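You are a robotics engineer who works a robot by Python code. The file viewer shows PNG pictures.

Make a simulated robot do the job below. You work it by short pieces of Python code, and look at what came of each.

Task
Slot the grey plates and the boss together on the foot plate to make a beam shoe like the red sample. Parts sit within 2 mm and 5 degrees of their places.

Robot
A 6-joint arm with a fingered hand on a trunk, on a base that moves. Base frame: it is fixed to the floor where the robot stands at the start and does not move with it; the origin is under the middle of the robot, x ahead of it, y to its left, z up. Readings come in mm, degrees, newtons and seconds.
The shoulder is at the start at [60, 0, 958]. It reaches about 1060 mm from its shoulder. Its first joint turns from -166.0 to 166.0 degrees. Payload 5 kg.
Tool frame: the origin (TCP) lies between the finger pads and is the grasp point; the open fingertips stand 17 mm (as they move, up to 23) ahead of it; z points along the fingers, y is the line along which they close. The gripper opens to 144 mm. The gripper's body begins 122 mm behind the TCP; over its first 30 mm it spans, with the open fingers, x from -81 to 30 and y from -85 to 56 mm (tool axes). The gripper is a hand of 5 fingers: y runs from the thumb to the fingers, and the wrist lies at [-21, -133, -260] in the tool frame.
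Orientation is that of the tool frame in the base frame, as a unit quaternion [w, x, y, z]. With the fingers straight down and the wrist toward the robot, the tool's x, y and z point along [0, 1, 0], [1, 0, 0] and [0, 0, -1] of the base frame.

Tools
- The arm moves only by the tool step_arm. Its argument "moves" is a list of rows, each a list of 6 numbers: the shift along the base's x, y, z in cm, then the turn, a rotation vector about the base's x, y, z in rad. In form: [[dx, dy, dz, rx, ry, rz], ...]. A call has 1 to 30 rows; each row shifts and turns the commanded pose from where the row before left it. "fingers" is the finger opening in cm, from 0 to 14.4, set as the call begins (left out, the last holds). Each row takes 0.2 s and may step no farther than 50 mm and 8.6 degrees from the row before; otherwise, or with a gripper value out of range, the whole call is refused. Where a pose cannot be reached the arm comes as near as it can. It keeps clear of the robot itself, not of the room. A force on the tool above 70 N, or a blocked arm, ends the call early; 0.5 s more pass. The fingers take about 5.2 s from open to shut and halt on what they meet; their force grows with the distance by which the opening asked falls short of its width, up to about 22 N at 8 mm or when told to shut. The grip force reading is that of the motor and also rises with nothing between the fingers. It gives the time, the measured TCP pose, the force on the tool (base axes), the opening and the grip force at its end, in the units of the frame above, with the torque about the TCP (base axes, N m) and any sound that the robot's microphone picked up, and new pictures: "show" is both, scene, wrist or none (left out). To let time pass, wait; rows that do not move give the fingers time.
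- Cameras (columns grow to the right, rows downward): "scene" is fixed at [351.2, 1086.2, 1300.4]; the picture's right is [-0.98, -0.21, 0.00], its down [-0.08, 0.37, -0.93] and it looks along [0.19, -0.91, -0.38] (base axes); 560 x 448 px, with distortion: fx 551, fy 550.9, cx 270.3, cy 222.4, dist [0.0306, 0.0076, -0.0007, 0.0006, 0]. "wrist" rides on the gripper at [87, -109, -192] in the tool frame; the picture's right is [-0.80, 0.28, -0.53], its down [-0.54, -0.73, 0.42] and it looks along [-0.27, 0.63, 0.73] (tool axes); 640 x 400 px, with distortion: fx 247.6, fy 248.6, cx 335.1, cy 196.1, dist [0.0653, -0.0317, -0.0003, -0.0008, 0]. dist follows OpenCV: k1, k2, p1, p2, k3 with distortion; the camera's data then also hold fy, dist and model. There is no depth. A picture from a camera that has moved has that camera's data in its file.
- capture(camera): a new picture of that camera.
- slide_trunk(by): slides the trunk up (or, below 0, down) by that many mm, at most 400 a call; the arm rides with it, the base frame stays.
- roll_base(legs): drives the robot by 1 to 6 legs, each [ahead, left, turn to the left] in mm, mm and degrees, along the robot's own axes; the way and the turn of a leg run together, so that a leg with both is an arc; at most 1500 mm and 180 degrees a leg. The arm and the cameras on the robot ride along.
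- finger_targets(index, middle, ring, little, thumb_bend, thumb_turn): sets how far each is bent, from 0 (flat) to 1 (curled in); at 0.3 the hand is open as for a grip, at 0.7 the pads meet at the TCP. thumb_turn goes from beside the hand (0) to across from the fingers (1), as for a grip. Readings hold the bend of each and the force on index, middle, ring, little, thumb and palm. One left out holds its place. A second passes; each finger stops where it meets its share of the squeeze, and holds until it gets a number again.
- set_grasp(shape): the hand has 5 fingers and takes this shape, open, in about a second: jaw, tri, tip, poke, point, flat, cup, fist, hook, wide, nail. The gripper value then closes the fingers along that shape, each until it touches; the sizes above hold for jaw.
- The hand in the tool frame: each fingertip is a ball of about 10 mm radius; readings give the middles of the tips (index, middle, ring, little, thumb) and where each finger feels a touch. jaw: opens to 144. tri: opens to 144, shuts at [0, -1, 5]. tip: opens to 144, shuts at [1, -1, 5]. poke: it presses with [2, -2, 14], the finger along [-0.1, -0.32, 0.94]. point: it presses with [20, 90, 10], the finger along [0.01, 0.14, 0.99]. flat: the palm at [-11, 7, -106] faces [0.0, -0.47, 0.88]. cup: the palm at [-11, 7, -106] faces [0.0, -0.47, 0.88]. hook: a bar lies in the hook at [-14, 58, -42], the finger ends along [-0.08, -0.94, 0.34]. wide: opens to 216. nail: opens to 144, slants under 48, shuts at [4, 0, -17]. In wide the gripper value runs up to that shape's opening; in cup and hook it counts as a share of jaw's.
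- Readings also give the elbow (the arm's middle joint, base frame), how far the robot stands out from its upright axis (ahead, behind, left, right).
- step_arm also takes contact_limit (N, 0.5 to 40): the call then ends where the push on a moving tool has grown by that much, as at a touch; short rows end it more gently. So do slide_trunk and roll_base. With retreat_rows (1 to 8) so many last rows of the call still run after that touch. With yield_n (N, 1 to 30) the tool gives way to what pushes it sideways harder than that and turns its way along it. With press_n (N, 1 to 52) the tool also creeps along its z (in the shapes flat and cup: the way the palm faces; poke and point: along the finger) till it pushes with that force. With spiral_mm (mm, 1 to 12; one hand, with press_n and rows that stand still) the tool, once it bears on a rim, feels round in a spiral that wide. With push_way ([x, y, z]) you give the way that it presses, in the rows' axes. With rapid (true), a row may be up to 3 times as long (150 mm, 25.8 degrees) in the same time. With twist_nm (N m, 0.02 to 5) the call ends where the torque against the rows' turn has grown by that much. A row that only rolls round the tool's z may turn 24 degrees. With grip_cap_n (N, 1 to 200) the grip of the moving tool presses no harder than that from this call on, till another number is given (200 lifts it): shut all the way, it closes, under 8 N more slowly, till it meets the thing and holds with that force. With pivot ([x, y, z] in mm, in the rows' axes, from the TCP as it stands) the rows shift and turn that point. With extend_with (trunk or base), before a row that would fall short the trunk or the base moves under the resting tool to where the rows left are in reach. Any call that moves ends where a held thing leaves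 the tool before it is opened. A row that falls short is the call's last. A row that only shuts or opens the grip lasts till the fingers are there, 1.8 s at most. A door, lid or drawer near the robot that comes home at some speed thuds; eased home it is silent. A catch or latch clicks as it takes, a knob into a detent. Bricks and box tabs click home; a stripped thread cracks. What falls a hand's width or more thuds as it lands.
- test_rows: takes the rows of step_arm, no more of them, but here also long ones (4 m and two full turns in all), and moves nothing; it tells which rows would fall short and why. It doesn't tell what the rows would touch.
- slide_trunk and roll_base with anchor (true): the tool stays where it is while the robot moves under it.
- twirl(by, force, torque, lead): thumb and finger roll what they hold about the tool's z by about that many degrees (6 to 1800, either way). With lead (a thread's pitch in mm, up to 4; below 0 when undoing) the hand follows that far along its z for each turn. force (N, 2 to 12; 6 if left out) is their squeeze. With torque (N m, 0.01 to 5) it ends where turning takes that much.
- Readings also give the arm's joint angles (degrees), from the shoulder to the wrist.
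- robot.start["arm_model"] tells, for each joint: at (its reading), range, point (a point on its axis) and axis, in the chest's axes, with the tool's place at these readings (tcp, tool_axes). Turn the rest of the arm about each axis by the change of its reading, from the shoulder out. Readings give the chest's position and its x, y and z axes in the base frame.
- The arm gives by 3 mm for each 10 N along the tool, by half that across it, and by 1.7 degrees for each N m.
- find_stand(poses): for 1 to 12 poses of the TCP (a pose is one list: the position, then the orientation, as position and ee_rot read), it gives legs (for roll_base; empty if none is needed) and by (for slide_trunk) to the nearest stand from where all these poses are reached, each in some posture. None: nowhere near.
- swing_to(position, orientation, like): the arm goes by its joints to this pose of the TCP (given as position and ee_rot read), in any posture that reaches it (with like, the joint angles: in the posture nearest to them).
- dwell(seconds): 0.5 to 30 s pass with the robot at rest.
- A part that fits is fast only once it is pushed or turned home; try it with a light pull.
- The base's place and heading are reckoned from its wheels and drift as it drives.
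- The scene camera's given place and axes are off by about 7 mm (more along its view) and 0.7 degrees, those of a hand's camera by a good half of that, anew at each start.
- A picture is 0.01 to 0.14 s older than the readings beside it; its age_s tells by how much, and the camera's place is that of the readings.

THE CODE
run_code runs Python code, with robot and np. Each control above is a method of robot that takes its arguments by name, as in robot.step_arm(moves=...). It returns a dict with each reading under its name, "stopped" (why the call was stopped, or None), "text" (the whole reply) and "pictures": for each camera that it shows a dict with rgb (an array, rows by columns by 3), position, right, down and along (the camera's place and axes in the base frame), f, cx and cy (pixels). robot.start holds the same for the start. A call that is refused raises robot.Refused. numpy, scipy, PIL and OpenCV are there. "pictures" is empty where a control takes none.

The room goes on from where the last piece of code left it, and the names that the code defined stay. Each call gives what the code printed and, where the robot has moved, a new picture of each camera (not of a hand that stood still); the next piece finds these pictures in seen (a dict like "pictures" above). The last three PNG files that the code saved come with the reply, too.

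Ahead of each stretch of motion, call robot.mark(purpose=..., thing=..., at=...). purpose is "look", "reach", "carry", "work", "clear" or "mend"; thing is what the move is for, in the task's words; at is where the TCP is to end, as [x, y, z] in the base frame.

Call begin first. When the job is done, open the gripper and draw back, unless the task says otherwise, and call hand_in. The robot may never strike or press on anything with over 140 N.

Request:
begin()

```text
The code runs in /workdir/runs/start0.
time_s: 0.0
position: [495.9, -61.0, 1095.1]
ee_rot: [0.0, 0.707, 0.707, 0.001]
wrist_force: [-0.1, 1.0, -0.2]
ft_torque: [0.02, 0.01, 0.02]
opening: 143.6
grip_force: 0.0
shape: jaw
bend: [0.3, 0.3, 0.3, 0.3, 0.3, 0.97]
finger forces: [0.0, 0.1, 0.1, 0.1, 0.0, 0.1]
fingertips: [[8.3, 81.6, 4.9], [-16.0, 82.6, 6.6], [-39.0, 82.9, 0.0], [-60.4, 80.1, -25.8], [0.6, -82.8, 2.8]]
joint angles: [15.3, -21.9, 0.0, 109.7, -7.2, 66.5, -36.6]
elbow: [-33.5, 22.1, 1298.0]
trunk travel left (down, up): [-367.0, 223.0]
robot x, y, heading: [0.8, 2.7, 0.3]
stands out: [603.0, 319.0, 319.0, 319.0]
chest position: [1.1, 0.8, 956.5]
chest axes: [[1.0, 0.0, -0.0002], [0.0, 1.0, -0.0003], [0.0002, 0.0003, 1.0]]
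at 0 s; pictures: scene, wrist
```

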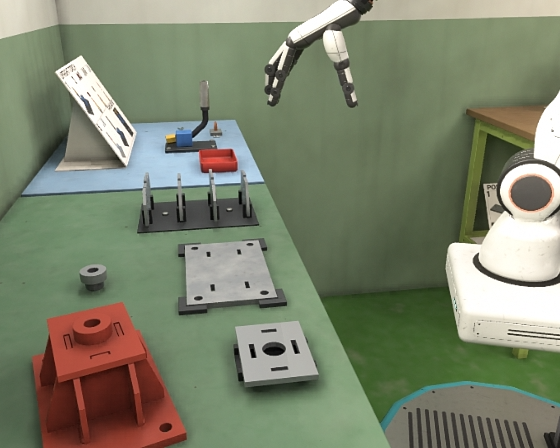

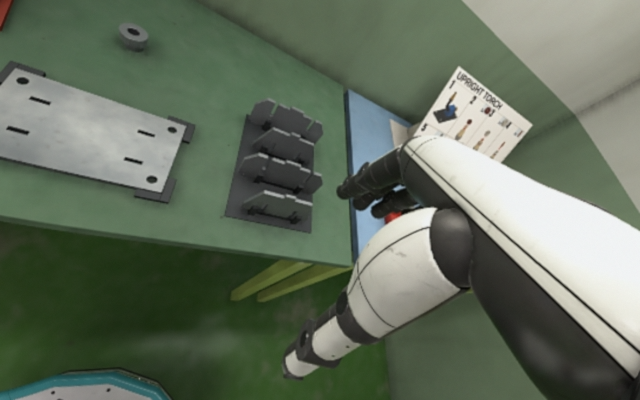

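```python
import numpy as np, cv2
from PIL import Image
s=robot.start
for k,v in s.items():
    if k not in('pictures','text'): print(k,v)
for c,p in s['pictures'].items():
    print(c,{k:(v if k!='rgb' else v.shape) for k,v in p.items()})
def save(img,name,box=None,sc=3):
    im=Image.fromarray(img)
    if box: im=im.crop(box)
    im=im.resize((int(im.width*sc),int(im.height*sc)),Image.BICUBIC)
    im.save(name)
S0=s['pictures']['scene'];W0=s['pictures']['wrist']
save(S0['rgb'],'a.png',(10,250,340,448),4)
save(S0['rgb'],'b.png',(120,150,300,320),6)
save(W0['rgb'],'c.png',(0,0,360,260),4)
```

```text
stopped None
time_s 0.0
position [495.9, -61.0, 1095.1]
ee_rot [0.0, 0.707, 0.707, 0.001]
wrist_force [-0.1, 1.0, -0.2]
ft_torque [0.02, 0.01, 0.02]
opening 143.6
grip_force 0.0
shape jaw
bend [0.3, 0.3, 0.3, 0.3, 0.3, 0.97]
finger forces [0.0, 0.1, 0.1, 0.1, 0.0, 0.1]
fingertips [[8.3, 81.6, 4.9], [-16.0, 82.6, 6.6], [-39.0, 82.9, 0.0], [-60.4, 80.1, -25.8], [0.6, -82.8, 2.8]]
joint angles [15.3, -21.9, 0.0, 109.7, -7.2, 66.5, -36.6]
elbow [-33.5, 22.1, 1298.0]
trunk travel left (down, up) [-367.0, 223.0]
robot x, y, heading [0.8, 2.7, 0.3]
stands out [603.0, 319.0, 319.0, 319.0]
chest position [1.1, 0.8, 956.5]
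chest axes [[1.0, 0.0, -0.0002], [0.0, 1.0, -0.0003], [0.0002, 0.0003, 1.0]]
arm_model {'at': [15.31, -21.95, 0.0, 109.74, -7.19, 66.49, -36.57], 'range': [[-164.0, 164.0], [-84.0, 118.0], [0.0, 0.0], [2.0, 147.0], [-164.0, 164.0], [-164.0, 164.0], [-172.0, 172.0]], 'point': [[59.8, -0.2, -171.4], [59.8, -0.3, 0.3], [21.5, 10.2, 98.7], [-32.8, 25.0, 343.0], [92.2, -9.3, 387.2], [361.1, -82.9, 398.0], [403.3, -82.9, 342.1]], 'axis': [[0.0002, 0.0003, -1.0], [0.2641, 0.9645, 0.0003], [0.0, 0.0, 0.0], [0.2641, 0.9645, 0.0003], [0.9638, -0.2639, 0.0387], [0.713, 0.6955, -0.0886], [0.602, 0.0002, -0.7985]], 'slides': [False, False, False, False, False, False, False], 'tcp': [494.5, -61.6, 137.8], 'tool_axes': [[0.0, 1.0, 0.0002], [1.0, 0.0, 0.0003], [0.0003, 0.0002, -1.0]]}
scene {'position': array([ 351.2, 1086.2, 1300.4]), 'right': array([-0.9782, -0.2077,  0.    ]), 'down': array([-0.0781,  0.3679, -0.9266]), 'along': array([ 0.1924, -0.9064, -0.3761]), 'f': 551.0, 'cx': 270.3, 'cy': 222.4, 'fy': 550.9, 'dist': array([ 0.0306,  0.0076, -0.0007,  0.0006,  0.    ]), 'model': 'radial', 'age_s': 0.099, 'rgb': (448, 560, 3)}
wrist {'position': array([ 386.2,   26.1, 1286.3]), 'right': array([ 0.2845, -0.7954,  0.5351]), 'down': array([-0.7258, -0.5434, -0.4218]), 'along': array([ 0.6263, -0.2685, -0.732 ]), 'f': 247.6, 'cx': 335.1, 'cy': 196.1, 'fy': 248.6, 'dist': array([ 0.0653, -0.0317, -0.0003, -0.0008,  0.    ]), 'model': 'radial', 'age_s': 0.042, 'rgb': (400, 640, 3)}
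at 0 s; pictures: a.png, b.png, c.png
```

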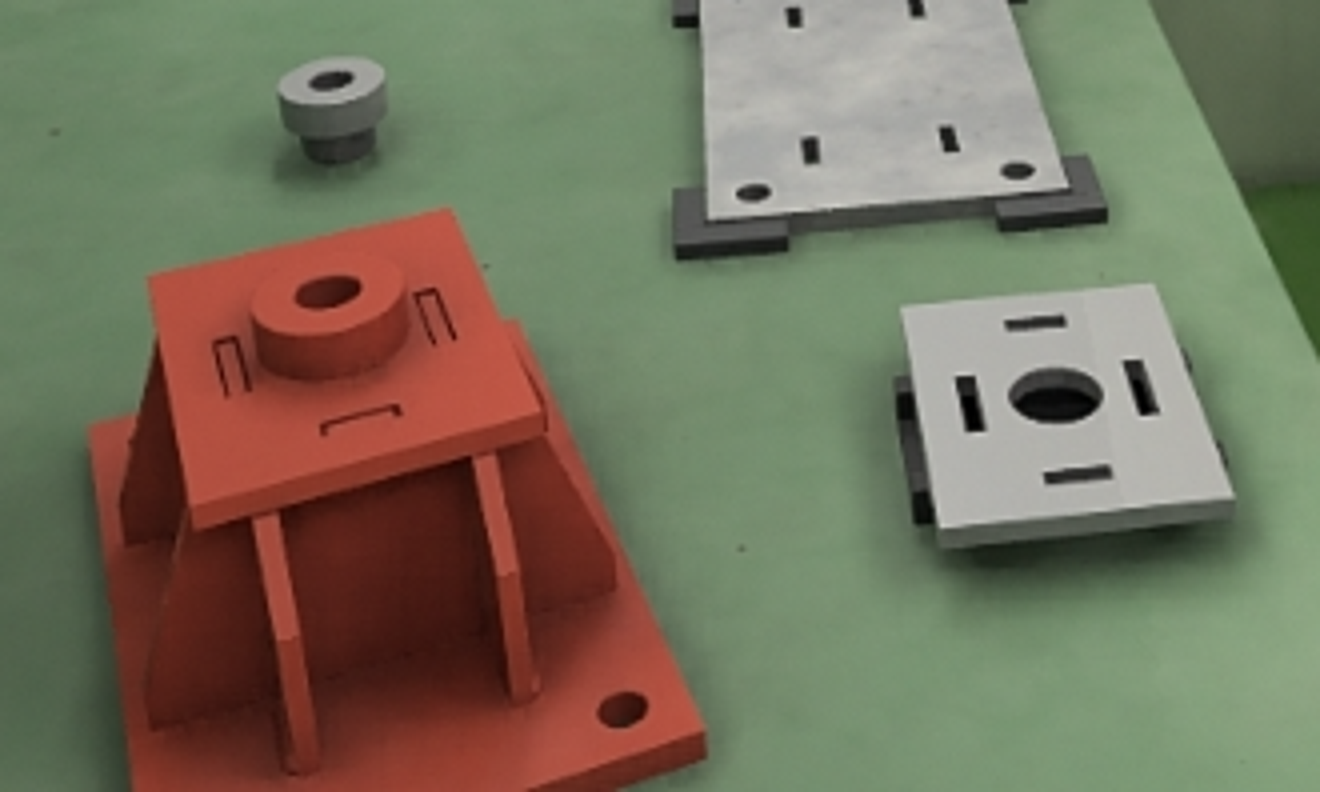

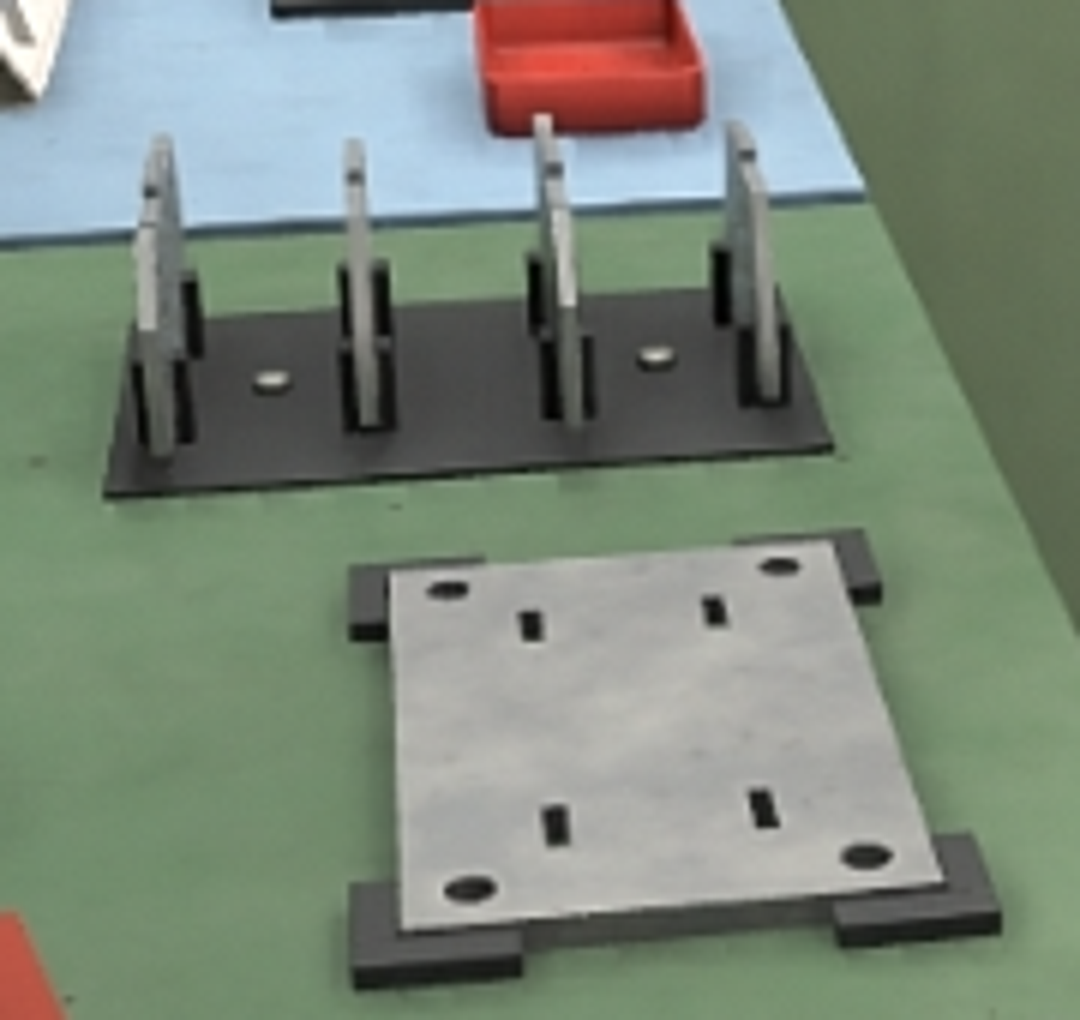

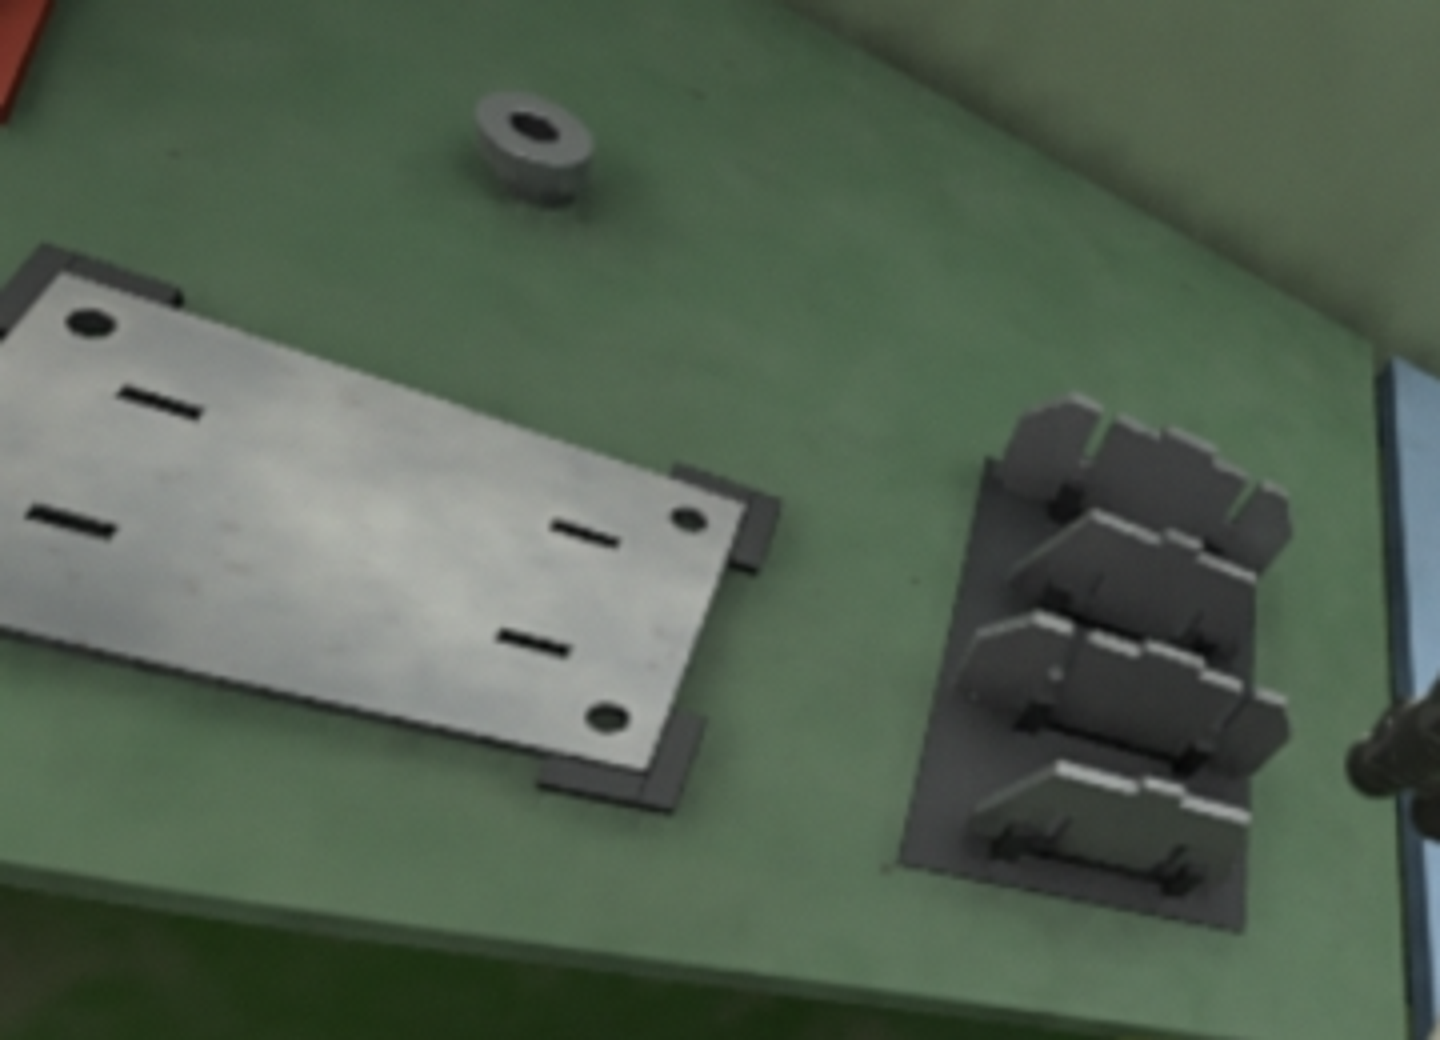

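```python
from scipy.spatial.transform import Rotation as Rot
from scipy.optimize import least_squares
def K(c): return np.array([[c['f'],0,c['cx']],[0,c['fy'],c['cy']],[0,0,1.]])
def Rc(c):
    R=np.array([c['right'],c['down'],c['along']],float)
    u,_,vt=np.linalg.svd(R); return u@vt
def proj(c,P):
    P=np.atleast_2d(np.array(P,float)); X=(P-c['position'])@Rc(c).T
    x=X[:,0]/X[:,2];y=X[:,1]/X[:,2];k1,k2,p1,p2,k3=c['dist'];r2=x*x+y*y
    d=1+k1*r2+k2*r2*r2+k3*r2**3
    xd=x*d+2*p1*x*y+p2*(r2+2*x*x);yd=y*d+p1*(r2+2*y*y)+2*p2*x*y
    return np.c_[c['f']*xd+c['cx'],c['fy']*yd+c['cy']]
def ray(c,uv):
    uv=np.atleast_2d(np.array(uv,float))
    n=cv2.undistortPointsIter(uv.reshape(-1,1,2),K(c),np.array(c['dist'],float),None,None,(3,100,1e-9)).reshape(-1,2)
    d=np.c_[n,np.ones(len(n))]@Rc(c); return d/np.linalg.norm(d,axis=1)[:,None]
def onz(c,uv,z):
    d=ray(c,uv); t=(z-c['position'][2])/d[:,2]; return c['position']+d*t[:,None]
def tri(obs):
    A=np.zeros((3,3));b=np.zeros(3)
    for c,uv in obs:
        d=ray(c,uv)[0];M=np.eye(3)-np.outer(d,d);A+=M;b+=M@c['position']
    P=np.linalg.solve(A,b)
    return P,[np.round(proj(c,P)[0]-uv,2) for c,uv in obs]
def avg(cam,n=8):
    ps=[robot.capture(camera=cam)['pictures'][cam] for i in range(n)]
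    c=dict(ps[-1]); c['rgb']=np.clip(np.mean([p['rgb'].astype(float) for p in ps],0)+.5,0,255).astype(np.uint8)
    c['sd']=np.std([p['rgb'].astype(float) for p in ps],0).mean()
    return c
S0=avg('scene');W0=avg('wrist');print(S0['sd'],W0['sd'])
np.set_printoptions(precision=2,suppress=True,linewidth=150)
def un(p,box,sc): return np.array([(p[0]+.5)/sc-.5+box[0],(p[1]+.5)/sc-.5+box[1]])
b=(120,150);c0=(0,0)
pts={'hole+x+y':((470,888),(91,323)),'hole+x-y':((447,589),(689,519)),'hole-x-y':((779,566),(607,717)),
'slot+x+y':((556,825),(160,402)),'slot-x+y':((764,808),(71,522)),'slot+x-y':((531,626),(585,533)),'slot-x-y':((714,611),(534,643)),
'c+x+y':((402,930),(62,272)),'c+x-y':((390,573),(745,503)),'c-x-y':((832,540),(646,769)),'rack-x+y':((832,445),(899,861)),'rack+x+y':((104,493),(988,458))}
for k,(p,q) in pts.items(): print(k,*tri([(S0,un(p,b,6)),(W0,un(q,c0,4))]))
print('boss',*tri([(S0,un((331,80),(10,250),4)),(W0,un((534,127),c0,4))]))
```

```text
0.6910707807773542 4.372770328728142
hole+x+y [610.59 370.18 862.06] [array([5.34, 2.98]), array([ 4.42, -5.36])]
hole+x-y [676.81 197.81 862.53] [array([4.68, 3.18]), array([ 3.44, -5.  ])]
hole-x-y [578.92 160.37 864.74] [array([4.84, 2.31]), array([ 4.28, -5.54])]
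slot+x+y [598.63 333.62 862.58] [array([5.21, 2.77]), array([ 4.6 , -5.36])]
slot-x+y [545.85 312.54 863.49] [array([5.23, 2.22]), array([ 5.27, -5.62])]
slot+x-y [643.36 217.17 862.8 ] [array([4.66, 2.87]), array([ 3.68, -5.  ])]
slot-x-y [590.69 196.35 864.16] [array([4.91, 2.48]), array([ 4.34, -5.46])]
c+x+y [621.38 392.8  861.22] [array([5.27, 3.05]), array([ 4.14, -5.21])]
c+x-y [699.7  188.79 862.  ] [array([4.23, 3.06]), array([ 3.  , -4.51])]
c-x-y [567.45 137.59 865.4 ] [array([4.53, 2.05]), array([ 4.04, -5.31])]
rack-x+y [588.49  44.78 858.96] [array([4.49, 2.16]), array([ 3.45, -5.32])]
rack+x+y [822.94 132.49 853.18] [array([4.03, 3.73]), array([ 2.56, -4.25])]
boss [797.1  355.18 881.58] [array([4.5 , 4.15]), array([ 2.63, -4.84])]
at 0 s; pictures: none, as the robot has not moved
```

```python
import time
t=time.time();W0=avg('wrist',32);print(time.time()-t)
def pose(r):
    q=r['ee_rot'];return np.array(r['position'],float),Rot.from_quat([q[1],q[2],q[3],q[0]]).as_matrix()
r0=robot.capture(camera='scene');print(r0['text'])
p,R=pose(robot.start)
tips=np.array(robot.start['fingertips'])@R.T+p
print(proj(S0,tips),proj(W0,tips))
def show(c,name,box,sc,pts=None,lines=None,gain=1.0,gam=1.0,grid=True):
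    img=c['rgb'].astype(float)/255
    img=(np.clip(img*gain,0,1)**gam*255).astype(np.uint8)
    im=Image.fromarray(img).crop(box); im=np.array(im.resize((int(im.width*sc),int(im.height*sc)),Image.BICUBIC))
    f=lambda q:(int(round(((q[0]-box[0]+.5)*sc-.5)*16)),int(round(((q[1]-box[1]+.5)*sc-.5)*16)))
    if lines is not None:
        for L in lines:
            for a,b in zip(L[:-1],L[1:]): cv2.line(im,f(a),f(b),(255,255,0),1,cv2.LINE_AA,4)
    if pts is not None:
        for q in pts: cv2.circle(im,f(q),40,(255,0,255),-1,cv2.LINE_AA,4)
    if grid:
        st=10 if sc>=5 else 20
        for u in range((box[0]//st+1)*st,box[2],st):
            x=int((u-box[0]+.5)*sc);cv2.line(im,(x,0),(x,8),(255,255,255),1);cv2.putText(im,str(u),(x-12,20),0,.38,(255,255,255),1)
        for v in range((box[1]//st+1)*st,box[3],st):
            y=int((v-box[1]+.5)*sc);cv2.line(im,(0,y),(8,y),(255,255,255),1);cv2.putText(im,str(v),(10,y+4),0,.38,(255,255,255),1)
    Image.fromarray(im).save(name)
show(W0,'a.png',(215,90,335,240),8,gain=1.6)
show(S0,'b.png',(250,0,390,120),8,pts=proj(S0,tips))
show(W0,'c.png',(260,140,460,400),4,pts=proj(W0,tips),gam=.7)
```

```text
11.44975757598877
taken
[[277.55 106.74]
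 [279.32 105.51]
 [281.25 100.57]
 [284.49  86.99]
 [357.17 108.08]] [[345.75 184.4 ]
 [361.25 195.95]
 [379.59 204.  ]
 [408.85 206.98]
 [296.99 348.33]]
at 0 s; pictures: a.png, b.png, c.png
```

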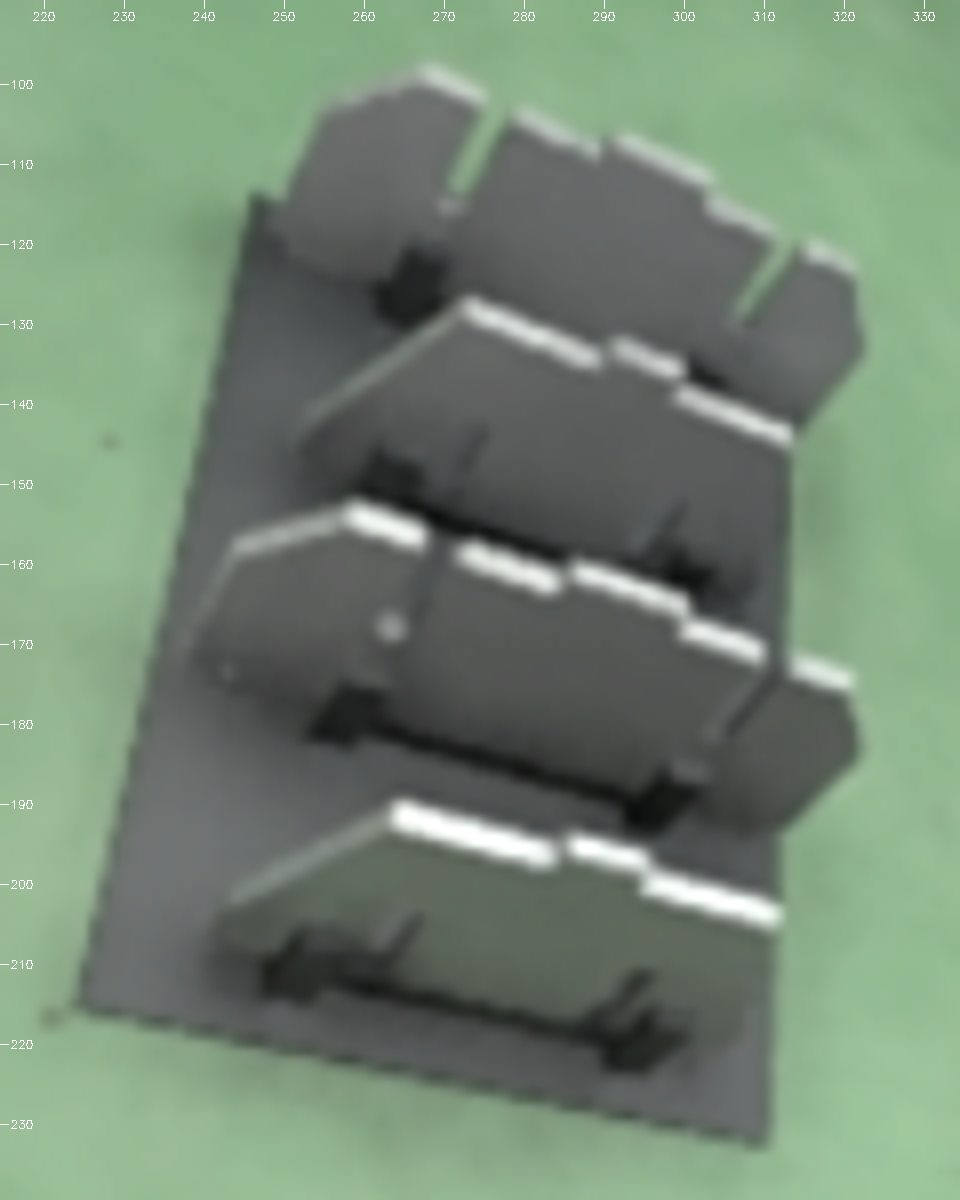

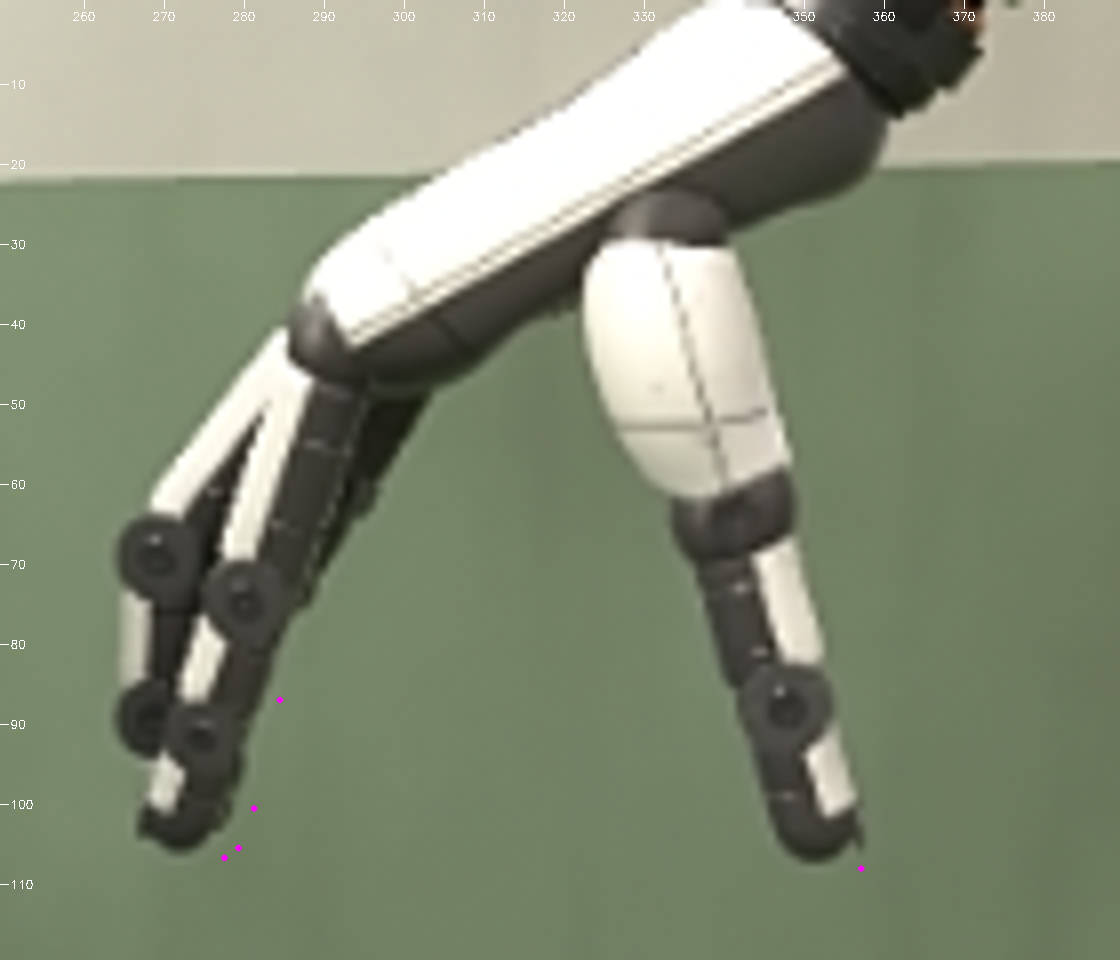

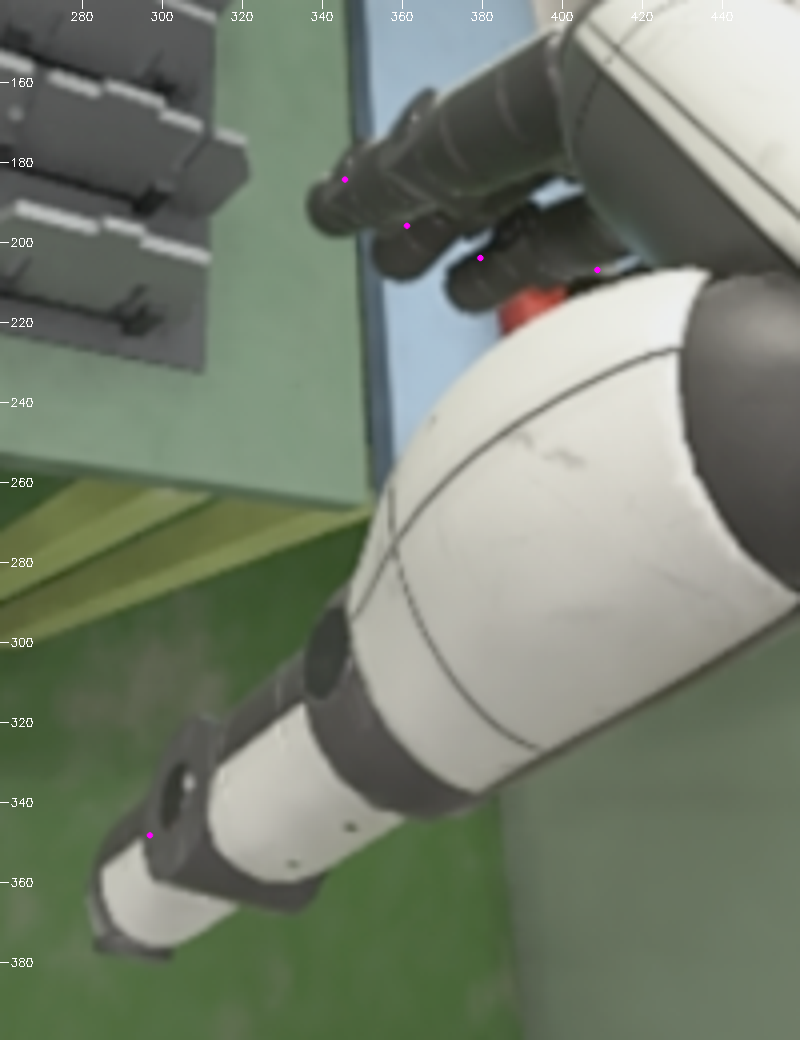

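```python
def corr(c,d):
    # d: 3 shift (camera axes, mm), 3 rot (deg, camera axes)
    R=Rc(c); c2=dict(c); c2['position']=c['position']+R.T@np.array(d[:3])
    R2=Rot.from_rotvec(np.radians(d[3:6])).as_matrix().T@R
    c2['right'],c2['down'],c2['along']=R2; return c2
names=list(pts)
oS=np.array([un(pts[k][0],b,6) for k in names]);oW=np.array([un(pts[k][1],c0,4) for k in names])
P0=np.array([tri([(S0,a),(W0,w)])[0] for a,w in zip(oS,oW)])
tS=np.array([[272.3,101.3],[351.5,102]]);tW=np.array([[343.7,191.2],[360.2,202.3],[378,210],[294,363]])
def res(x):
    s_=corr(S0,x[:6]);w_=corr(W0,x[6:12]);P=np.c_[x[14:].reshape(-1,2),[x[12]]*10+[x[13]]*2]
    return np.r_[((proj(s_,P)-oS)/.4).ravel(),((proj(w_,P)-oW)/.4).ravel(),((proj(s_,tips[[0,4]])-tS)/1).ravel(),((proj(w_,tips[[0,1,2,4]])-tW)/2).ravel(),x[:3]/7,x[3:6]/.7,x[6:9]/4,x[9:12]/.4]
o=least_squares(res,np.r_[np.zeros(12),862,856,P0[:,:2].ravel()]);x=o.x
print(x[:14]);print(o.fun)
for k,q in zip(names,x[14:].reshape(-1,2)):print(k,q)
s_=corr(S0,x[:6]);w_=corr(W0,x[6:12])
print('boss',*tri([(s_,un((331,80),(10,250),4)),(w_,un((534,127),c0,4))]))
for nm,a,w in [('web far',(152,172),(297.5,109.3)),('rib far',(354,163),(295.5,134.2)),('web near',(553,152),(293.2,163.1)),('rib near',(745,142),(290.5,196.2))]:
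    print(nm,*tri([(s_,un(a,b,6)),(w_,w)]))
print(onz(w_,[(224.4,215.3),(310.7,232.5),(246,113.5)],x[13]))
print('top plate',onz(s_,[un(q,(10,250),4) for q in [(901,306),(1155,284),(1235,496),(940,528)]],x[12]+25))
```

```text
[  2.9    2.56   1.78  -0.4    0.27   0.51   2.16  -6.08   2.04   0.31  -0.05   0.25 860.92 853.75]
[ 0.19  0.41  0.28  0.34  0.15  0.    0.06  0.26  0.05 -0.05 -0.16 -0.16  0.17  0.16  0.04 -0.5  -0.54 -0.49 -0.81 -0.23 -0.23  0.06  0.41  0.24
  0.18 -0.07  0.2  -0.25  0.04 -0.12  0.08  0.02  0.   -0.05 -0.1   0.14  0.09 -0.12 -0.13 -0.24 -0.36  0.53 -0.27  0.62 -0.05  0.2   0.3  -0.55
  0.2   0.    0.77 -0.    0.22 -0.12 -0.17  0.03  0.19  0.19  0.12 -0.96  0.41  0.37  0.25 -0.56  0.39  0.72  0.54 -1.52  0.51  0.77 -0.14  0.63]
hole+x+y [611.48 374.23]
hole+x-y [676.85 200.67]
hole-x-y [579.6  164.21]
slot+x+y [599.51 337.85]
slot-x+y [546.87 317.76]
slot+x-y [643.73 220.41]
slot-x-y [591.37 200.26]
c+x+y [622.21 396.51]
c+x-y [699.44 191.41]
c-x-y [568.36 141.35]
rack-x+y [589.14  47.64]
rack+x+y [820.95 134.63]
boss [796.3  356.07 882.85] [array([0.09, 0.08]), array([ 0.05, -0.09])]
web far [832.57  49.47 940.13] [array([-0.15, -0.18]), array([-0.12,  0.2 ])]
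rib far [767.1   25.18 939.91] [array([-0.28, -0.29]), array([-0.23,  0.36])]
web near [701.19   0.4  939.95] [array([-0.25, -0.22]), array([-0.21,  0.33])]
rib near [636.45 -24.21 939.59] [array([-0.19, -0.13]), array([-0.15,  0.25])]
[[ 588.64   47.25  853.75]
 [ 647.89 -109.42  853.75]
 [ 820.63  136.28  853.75]]
top plate [[523.83 477.15 885.92]
 [442.29 447.6  885.92]
 [401.94 555.09 885.92]
 [483.24 585.76 885.92]]
at 0 s; pictures: none, as the robot has not moved
```

```python
dS=x[:6].copy();dW=x[6:12].copy()
def rect(c,O,ex,ey,xr,yr,sc=6,gain=1.0,gam=1.0,st=10):
    xs=np.arange(xr[0],xr[1],1/sc);ys=np.arange(yr[1],yr[0],-1/sc)
    X,Y=np.meshgrid(xs,ys);P=np.array(O)+X.reshape(-1,1)*np.array(ex)+Y.reshape(-1,1)*np.array(ey)
    uv=proj(c,P).astype(np.float32).reshape(len(ys),len(xs),2)
    im=cv2.remap(c['rgb'],uv[...,0],uv[...,1],cv2.INTER_CUBIC)
    im=(np.clip(im/255*gain,0,1)**gam*255).astype(np.uint8);ov=im.copy()
    for u in range(int(np.ceil(xr[0]/st))*st,int(xr[1]),st):
        xx=int(round((u-xr[0])*sc));cv2.line(ov,(xx,0),(xx,len(ys)),(255,255,0),1)
    for v in range(int(np.ceil(yr[0]/st))*st,int(yr[1]),st):
        yy=int(round((yr[1]-v)*sc));cv2.line(ov,(0,yy),(len(xs),yy),(255,255,0),1)
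    im=cv2.addWeighted(im,.82,ov,.18,0)
    for u in range(int(np.ceil(xr[0]/st))*st,int(xr[1]),st): cv2.putText(im,str(u),(int((u-xr[0])*sc)-8,12),0,.38,(255,255,0),1)
    for v in range(int(np.ceil(yr[0]/st))*st,int(yr[1]),st): cv2.putText(im,str(v),(2,int((yr[1]-v)*sc)+4),0,.38,(255,255,0),1)
    return im
def sv(im,n): Image.fromarray(im).save(n)
th=np.radians(20.7);U=np.array([np.cos(th),np.sin(th),0]);V=np.array([-np.sin(th),np.cos(th),0]);Z=np.array([0,0,1.])
ims=[rect(w_,np.array([a,b_,850])-3*U,-V,Z,(-100,100),(-5,100),5,gain=1.7) for a,b_ in [(832.6,49.5),(701.2,.4),(767.1,25.2),(636.5,-24.2)]]
sv(np.vstack(ims[:2]),'a.png');sv(np.vstack(ims[2:]),'b.png')
sv(np.vstack([rect(c,[595.4,269.1,860.9],-V,U,(-125,125),(-85,85),4) for c in (w_,s_)]),'c.png')
def Rdown(yaw):
    a=np.radians(yaw);return np.array([[-np.sin(a),np.cos(a),0],[np.cos(a),np.sin(a),0],[0,0,-1]]).T
def quat(R):
    q=Rot.from_matrix(R).as_quat();return [float(q[3]),float(q[0]),float(q[1]),float(q[2])]
for P,yw in [((832,50,915),20.7),((832,50,1020),20.7),((636,-24,915),20.7),((570,260,915),20.7),((595,269,915),110.7),((595,269,915),-69.3),((463,516,880),20.7),((463,516,880),110.7),((796,356,880),20.7)]:
    print(P,yw,robot.find_stand(poses=[list(P)+quat(Rdown(yw))])['text'])
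```

```text
(832, 50, 915) 20.7 legs: [[75.0, 0.0, 0.0]]
by: 0.0
(832, 50, 1020) 20.7 legs: [[150.0, 0.0, 0.0]]
by: 0.0
(636, -24, 915) 20.7 legs: []
by: 0.0
(570, 260, 915) 20.7 legs: []
by: 0.0
(595, 269, 915) 110.7 legs: [[75.0, 0.0, 0.0]]
by: 0.0
(595, 269, 915) -69.3 legs: [[0.0, 75.0, 0.0]]
by: 0.0
(463, 516, 880) 20.7 legs: []
by: 0.0
(463, 516, 880) 110.7 legs: [[75.0, 0.0, 0.0]]
by: 0.0
(796, 356, 880) 20.7 legs: [[75.0, 75.0, 0.0]]
by: 0.0
at 0 s; pictures: scene, wrist, a.png, b.png, c.png
```

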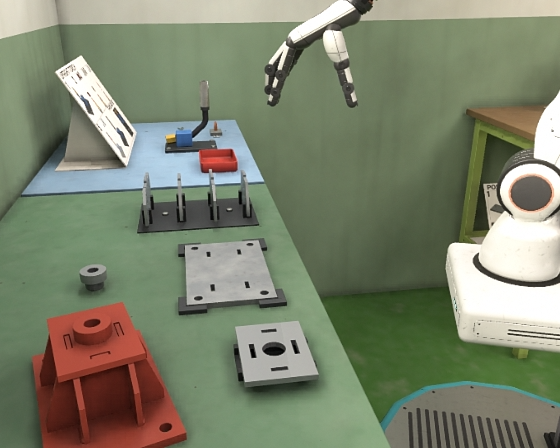

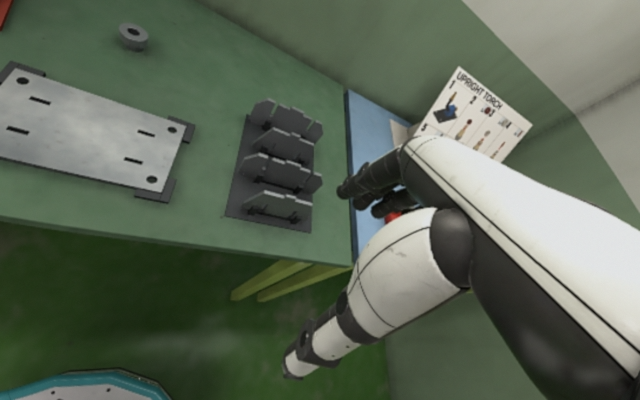

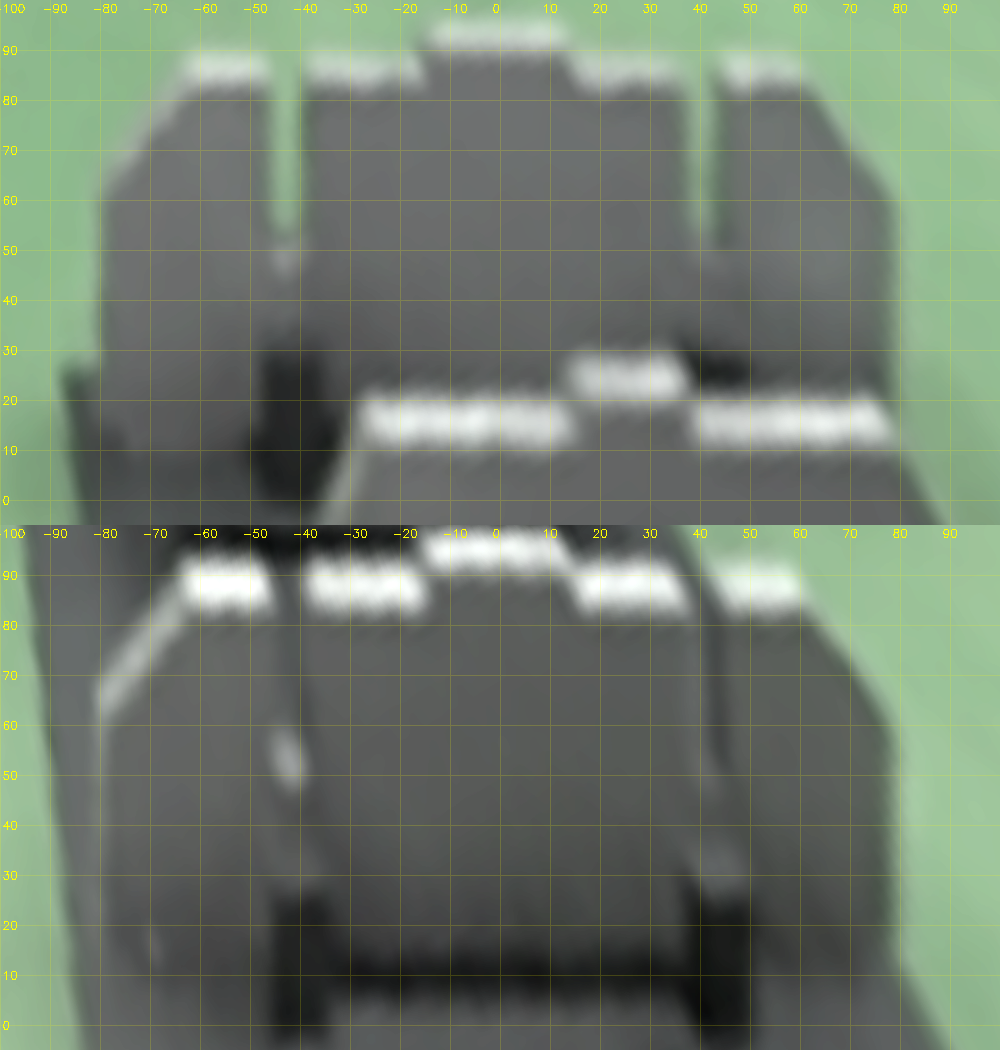

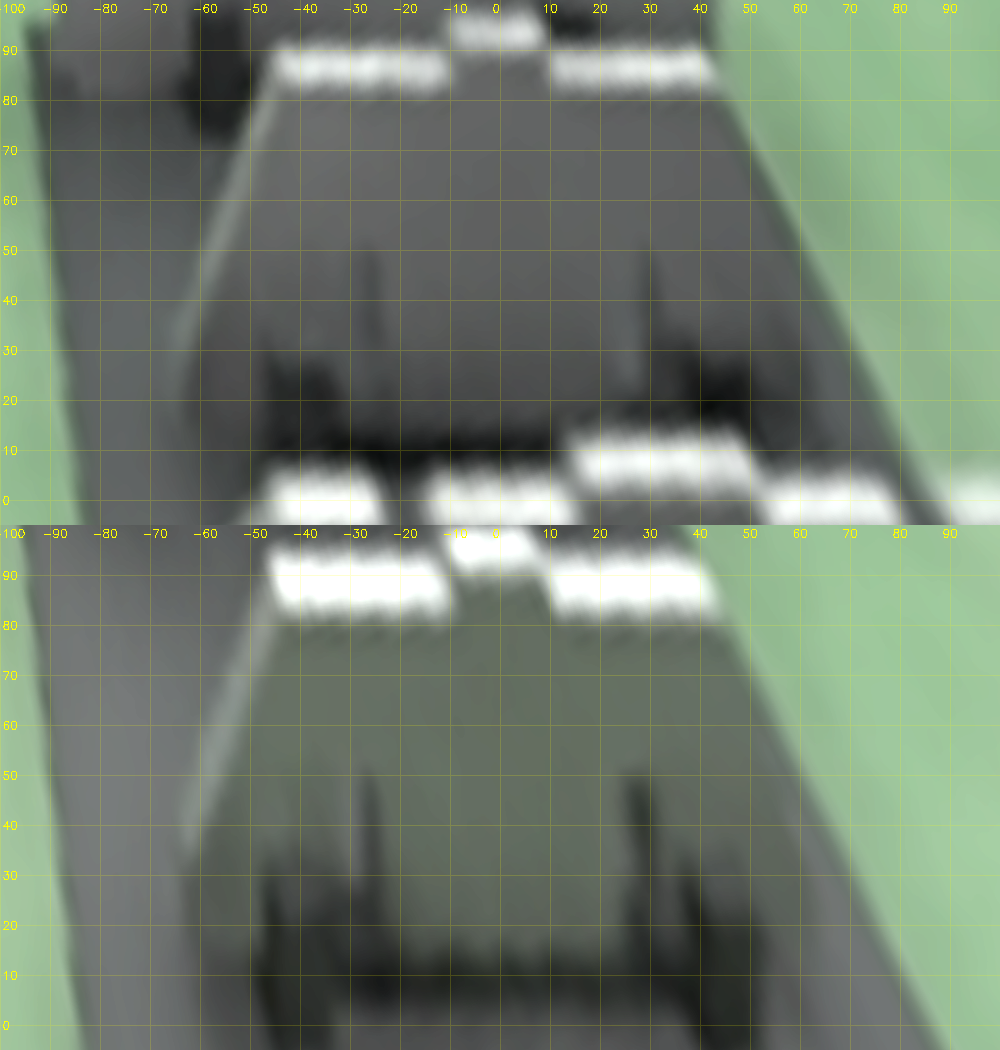

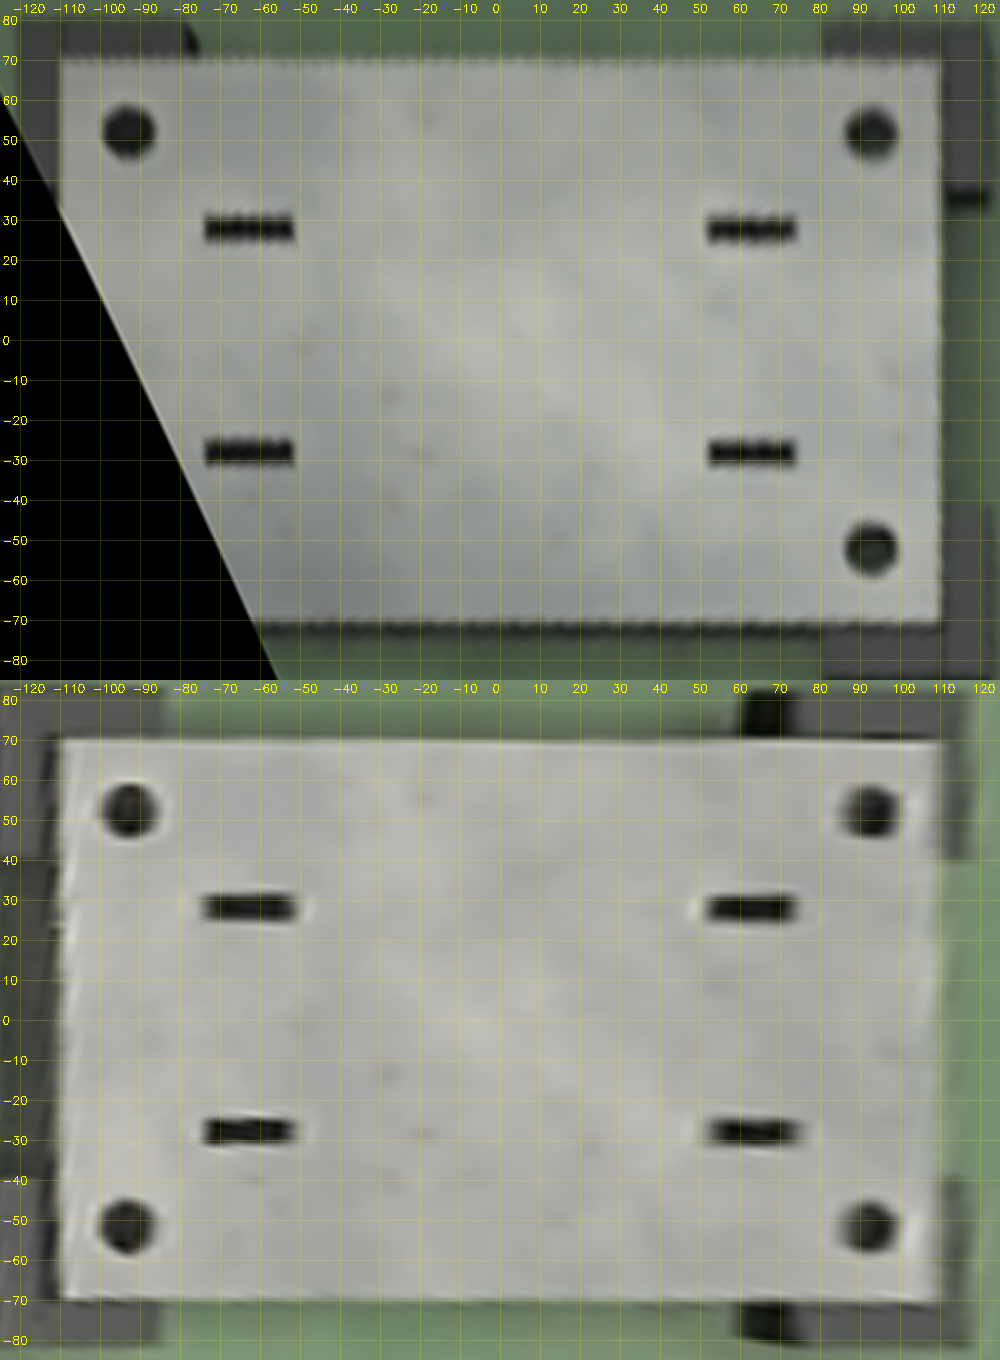

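```python
am=robot.start['arm_model'];J=[0,1,3,4,5,6]
q0=np.array(am['at'])[J];rng=np.array(am['range'])[J];ap=np.array(am['point'])[J];aa=np.array(am['axis'])[J];aa/=np.linalg.norm(aa,axis=1)[:,None]
def fk(q,allp=False):
    R=np.eye(3);t=np.zeros(3);ps=[]
    for i in range(6):
        ps.append(R@ap[i]+t)
        Ri=Rot.from_rotvec(aa[i]*np.radians(q[i]-q0[i])).as_matrix();t=t+R@(ap[i]-Ri@ap[i]);R=R@Ri
    out=(R@np.array(am['tcp'])+t,R@np.array(am['tool_axes']).T)
    return out+(np.array(ps),) if allp else out
def ik(P,R,qi):
    def f(q):
        p,r=fk(q);return np.r_[p-P,300*Rot.from_matrix(r@R.T).as_rotvec()]
    o=least_squares(f,np.clip(qi,rng[:,0]+.01,rng[:,1]-.01),bounds=(rng[:,0],rng[:,1]));return o.x,np.linalg.norm(o.fun)
e=onz(w_,[(0,214.5),(340,264)],850);print('edge',e,e@U)
job=[((832,50,1000),20.7),((832,50,915),20.7),((636,-24,915),20.7),((570,260,915),20.7),((595,269,1000),65),((595,269,1000),110.7),((610,230,915),110.7),((580,308,915),110.7),((595,269,1000),20),((595,269,1000),-25),((595,269,1000),-69.3),((610,230,915),-69.3),((580,308,915),-69.3),((595,269,1000),20),((463,516,880),20.7),((796,356,880),20.7),((796,356,980),20.7)]
for bx,by,hd,dz in [(120,60,0,0),(120,60,0,100),(90,130,20,100)]:
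    print('stand',bx,by,hd,dz,'clear',e[0]@U-U[:2]@[bx,by]-319);Rb=Rot.from_euler('z',hd,degrees=True).as_matrix();q=q0.copy()
    for P,yw in job:
        q,er=ik(Rb.T@(np.array(P)-[bx,by,956.5+dz]),Rb.T@Rdown(yw),q);print(P,yw,q.round(0),round(er,1))
```

```text
edge [[ 453.02  252.59  850.  ]
 [ 622.59 -197.23  850.  ]] [513.06 512.68]
stand 120 60 0 0 clear 60.596532642573266
(832, 50, 1000) 20.7 [  8.  15.  84.   7.  58. -54.] 0.0
(832, 50, 915) 20.7 [  8.  17.  93.  15.  46. -57.] 0.0
(636, -24, 915) 20.7 [ 24.  -9. 124.  24.  51. -81.] 0.0
(570, 260, 915) 20.7 [-26. -21. 134. -15.  35.   1.] 0.0
(595, 269, 1000) 65 [-12. -10. 113.  16.  68. -85.] 0.0
(595, 269, 1000) 110.7 [ -11.    7.   95.    3.  105. -138.] 0.0
(610, 230, 915) 110.7 [  -6.   11.  102.    7.   96. -144.] 0.0
(580, 308, 915) 110.7 [ -16.    9.  104.   12.   89. -134.] 0.0
(595, 269, 1000) 20 [-26. -19. 121. -18.  49.  -4.] 0.0
(595, 269, 1000) -25 [-41. -11. 114. -59.  77.  56.] 0.0
(595, 269, 1000) -69.3 [-43.   5.  97. -72. 115.  77.] 0.0
(610, 230, 915) -69.3 [-38.   5. 108. -65.  97.  88.] 0.0
(580, 308, 915) -69.3 [-48.  10. 103. -66. 105.  92.] 0.0
(595, 269, 1000) 20 [-26. -19. 121. -18.  49.  -4.] 0.0
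(463, 516, 880) 20.7 [-67.   1. 118. -54.  47.  61.] 0.0
(796, 356, 880) 20.7 [-25.  20.  94. -13.  33.  -1.] 0.0
(796, 356, 980) 20.7 [-25.  17.  85. -16.  48.  -7.] 0.0
stand 120 60 0 100 clear 60.596532642573266
(832, 50, 1000) 20.7 [  8.  18.  95.  17.  44. -58.] 0.0
(832, 50, 915) 20.7 [  8.  23. 100.  29.  33. -66.] 0.0
(636, -24, 915) 20.7 [ 24.  -1. 131.  42.  38. -95.] 0.0
(570, 260, 915) 20.7 [-26. -12. 142. -18.  15.  14.] 0.0
(595, 269, 1000) 65 [-12.  -6. 123.  27.  54. -92.] 0.0
(595, 269, 1000) 110.7 [ -11.   10.  105.   11.   91. -140.] 0.0
(610, 230, 915) 110.7 [  -6.   18.  108.   14.   83. -147.] 0.0
(580, 308, 915) 110.7 [ -16.   15.  111.   20.   76. -139.] 0.0
(595, 269, 1000) 20 [-26. -15. 132. -16.  31.   4.] 0.0
(595, 269, 1000) -25 [-41.  -7. 124. -60.  64.  72.] 0.0
(595, 269, 1000) -69.3 [-43.   8. 107. -64.  99.  92.] 0.0
(610, 230, 915) -69.3 [-38.  12. 115. -61.  83. 103.] 0.0
(580, 308, 915) -69.3 [-48.  17. 109. -60.  90. 105.] 0.0
(595, 269, 1000) 20 [-26. -15. 132. -16.  31.   4.] 0.0
(463, 516, 880) 20.7 [-67.  10. 124. -66.  36.  83.] 0.0
(796, 356, 880) 20.7 [-25.  27.  99. -13.  19.   6.] 0.0
(796, 356, 980) 20.7 [-25.  20.  94. -13.  33.  -1.] 0.0
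stand 90 130 20 100 clear 63.916614502921334
(832, 50, 1000) 20.7 [ 36.  26.  83.  18.  52. -68.] 0.0
(832, 50, 915) 20.7 [ 36.  31.  88.  27.  42. -74.] 0.0
(636, -24, 915) 20.7 [  53.   10.  119.   38.   46. -102.] 0.0
(570, 260, 915) 20.7 [ 12. -11. 141.  26.  18. -44.] 0.0
(595, 269, 1000) 65 [  22.   -2.  119.   25.   64. -107.] 0.0
(595, 269, 1000) 110.7 [  20.   14.  100.    4.   99. -151.] 0.0
(610, 230, 915) 110.7 [  24.   22.  102.    7.   91. -156.] 0.0
(580, 308, 915) 110.7 [  15.   18.  108.   13.   84. -148.] 0.0
(595, 269, 1000) 20 [ 11. -14. 131.   6.  32. -29.] 0.0
(595, 269, 1000) -25 [ -6. -11. 128. -55.  53.  62.] 0.0
(595, 269, 1000) -69.3 [-12.   4. 112. -64.  90.  88.] 0.0
(610, 230, 915) -69.3 [ -6.  10. 119. -63.  75.  98.] 0.0
(580, 308, 915) -69.3 [-17.  12. 116. -62.  82. 102.] 0.0
(595, 269, 1000) 20 [ 11. -14. 131.   6.  32. -29.] 0.0
(463, 516, 880) 20.7 [-36.   1. 135. -67.  27.  81.] 0.0
(796, 356, 880) 20.7 [  5.  27.  99.   8.  20. -22.] 0.0
(796, 356, 980) 20.7 [  5.  21.  94.  -1.  34. -20.] 0.0
at 0 s; pictures: none, as the robot has not moved
```

```python
robot.mark(purpose='reach',thing='first long grey plate',at=[701,0,918])
r=robot.roll_base(legs=[[120,58,0]]);print(r['text'])
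r=robot.set_grasp(shape='tri');print(r['text'])
W1=avg('wrist',20);S1=avg('scene',4);W1['r']=r;S1['r']=r
```

```text
time_s: 1.6
position: [616.8, -5.1, 1095.4]
ee_rot: [0.001, 0.707, 0.707, 0.001]
wrist_force: [0.4, -0.9, 0.1]
ft_torque: [0.0, 0.02, 0.0]
opening: 143.8
grip_force: 0.1
shape: jaw
bend: [0.3, 0.3, 0.3, 0.3, 0.3, 0.97]
finger forces: [0.0, 0.1, 0.0, 0.1, 0.0, 0.1]
fingertips: [[8.3, 81.6, 4.9], [-16.0, 82.6, 6.6], [-39.0, 82.9, 0.0], [-60.4, 80.1, -25.8], [0.6, -82.8, 2.8]]
joint angles: [15.3, -21.9, 0.0, 109.7, -7.2, 66.6, -36.6]
elbow: [87.2, 81.0, 1301.0]
trunk travel left (down, up): [-366.0, 224.0]
robot x, y, heading: [119.7, 58.0, -0.4]
stands out: [603.0, 319.0, 319.0, 319.0]
chest position: [121.9, 57.4, 958.1]
chest axes: [[1.0, -0.0006, -0.0003], [0.0006, 1.0, -0.0003], [0.0003, 0.0003, 1.0]]
time_s: 2.5
position: [616.7, -5.0, 1095.7]
ee_rot: [0.001, 0.707, 0.707, 0.001]
wrist_force: [0.9, -0.2, -0.2]
ft_torque: [-0.02, 0.01, 0.02]
opening: 142.4
grip_force: 0.1
shape: tri
bend: [0.31, 0.3, 0.94, 0.92, 0.31, 0.97]
finger forces: [0.1, 0.1, 0.0, 0.0, 0.1, 0.0]
fingertips: [[11.9, 80.8, 4.5], [-13.4, 81.9, 6.2], [-36.5, -10.6, -76.1], [-51.9, -13.4, -79.0], [0.6, -82.8, 2.8]]
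joint angles: [15.3, -22.0, 0.0, 109.7, -7.3, 66.5, -36.5]
elbow: [87.2, 81.0, 1301.0]
trunk travel left (down, up): [-366.0, 224.0]
robot x, y, heading: [119.9, 58.0, -0.4]
stands out: [603.0, 319.0, 319.0, 319.0]
chest position: [121.9, 57.4, 958.1]
chest axes: [[1.0, -0.0006, -0.0002], [0.0006, 1.0, -0.0003], [0.0002, 0.0003, 1.0]]
at 2 s; pictures: scene, wrist
```

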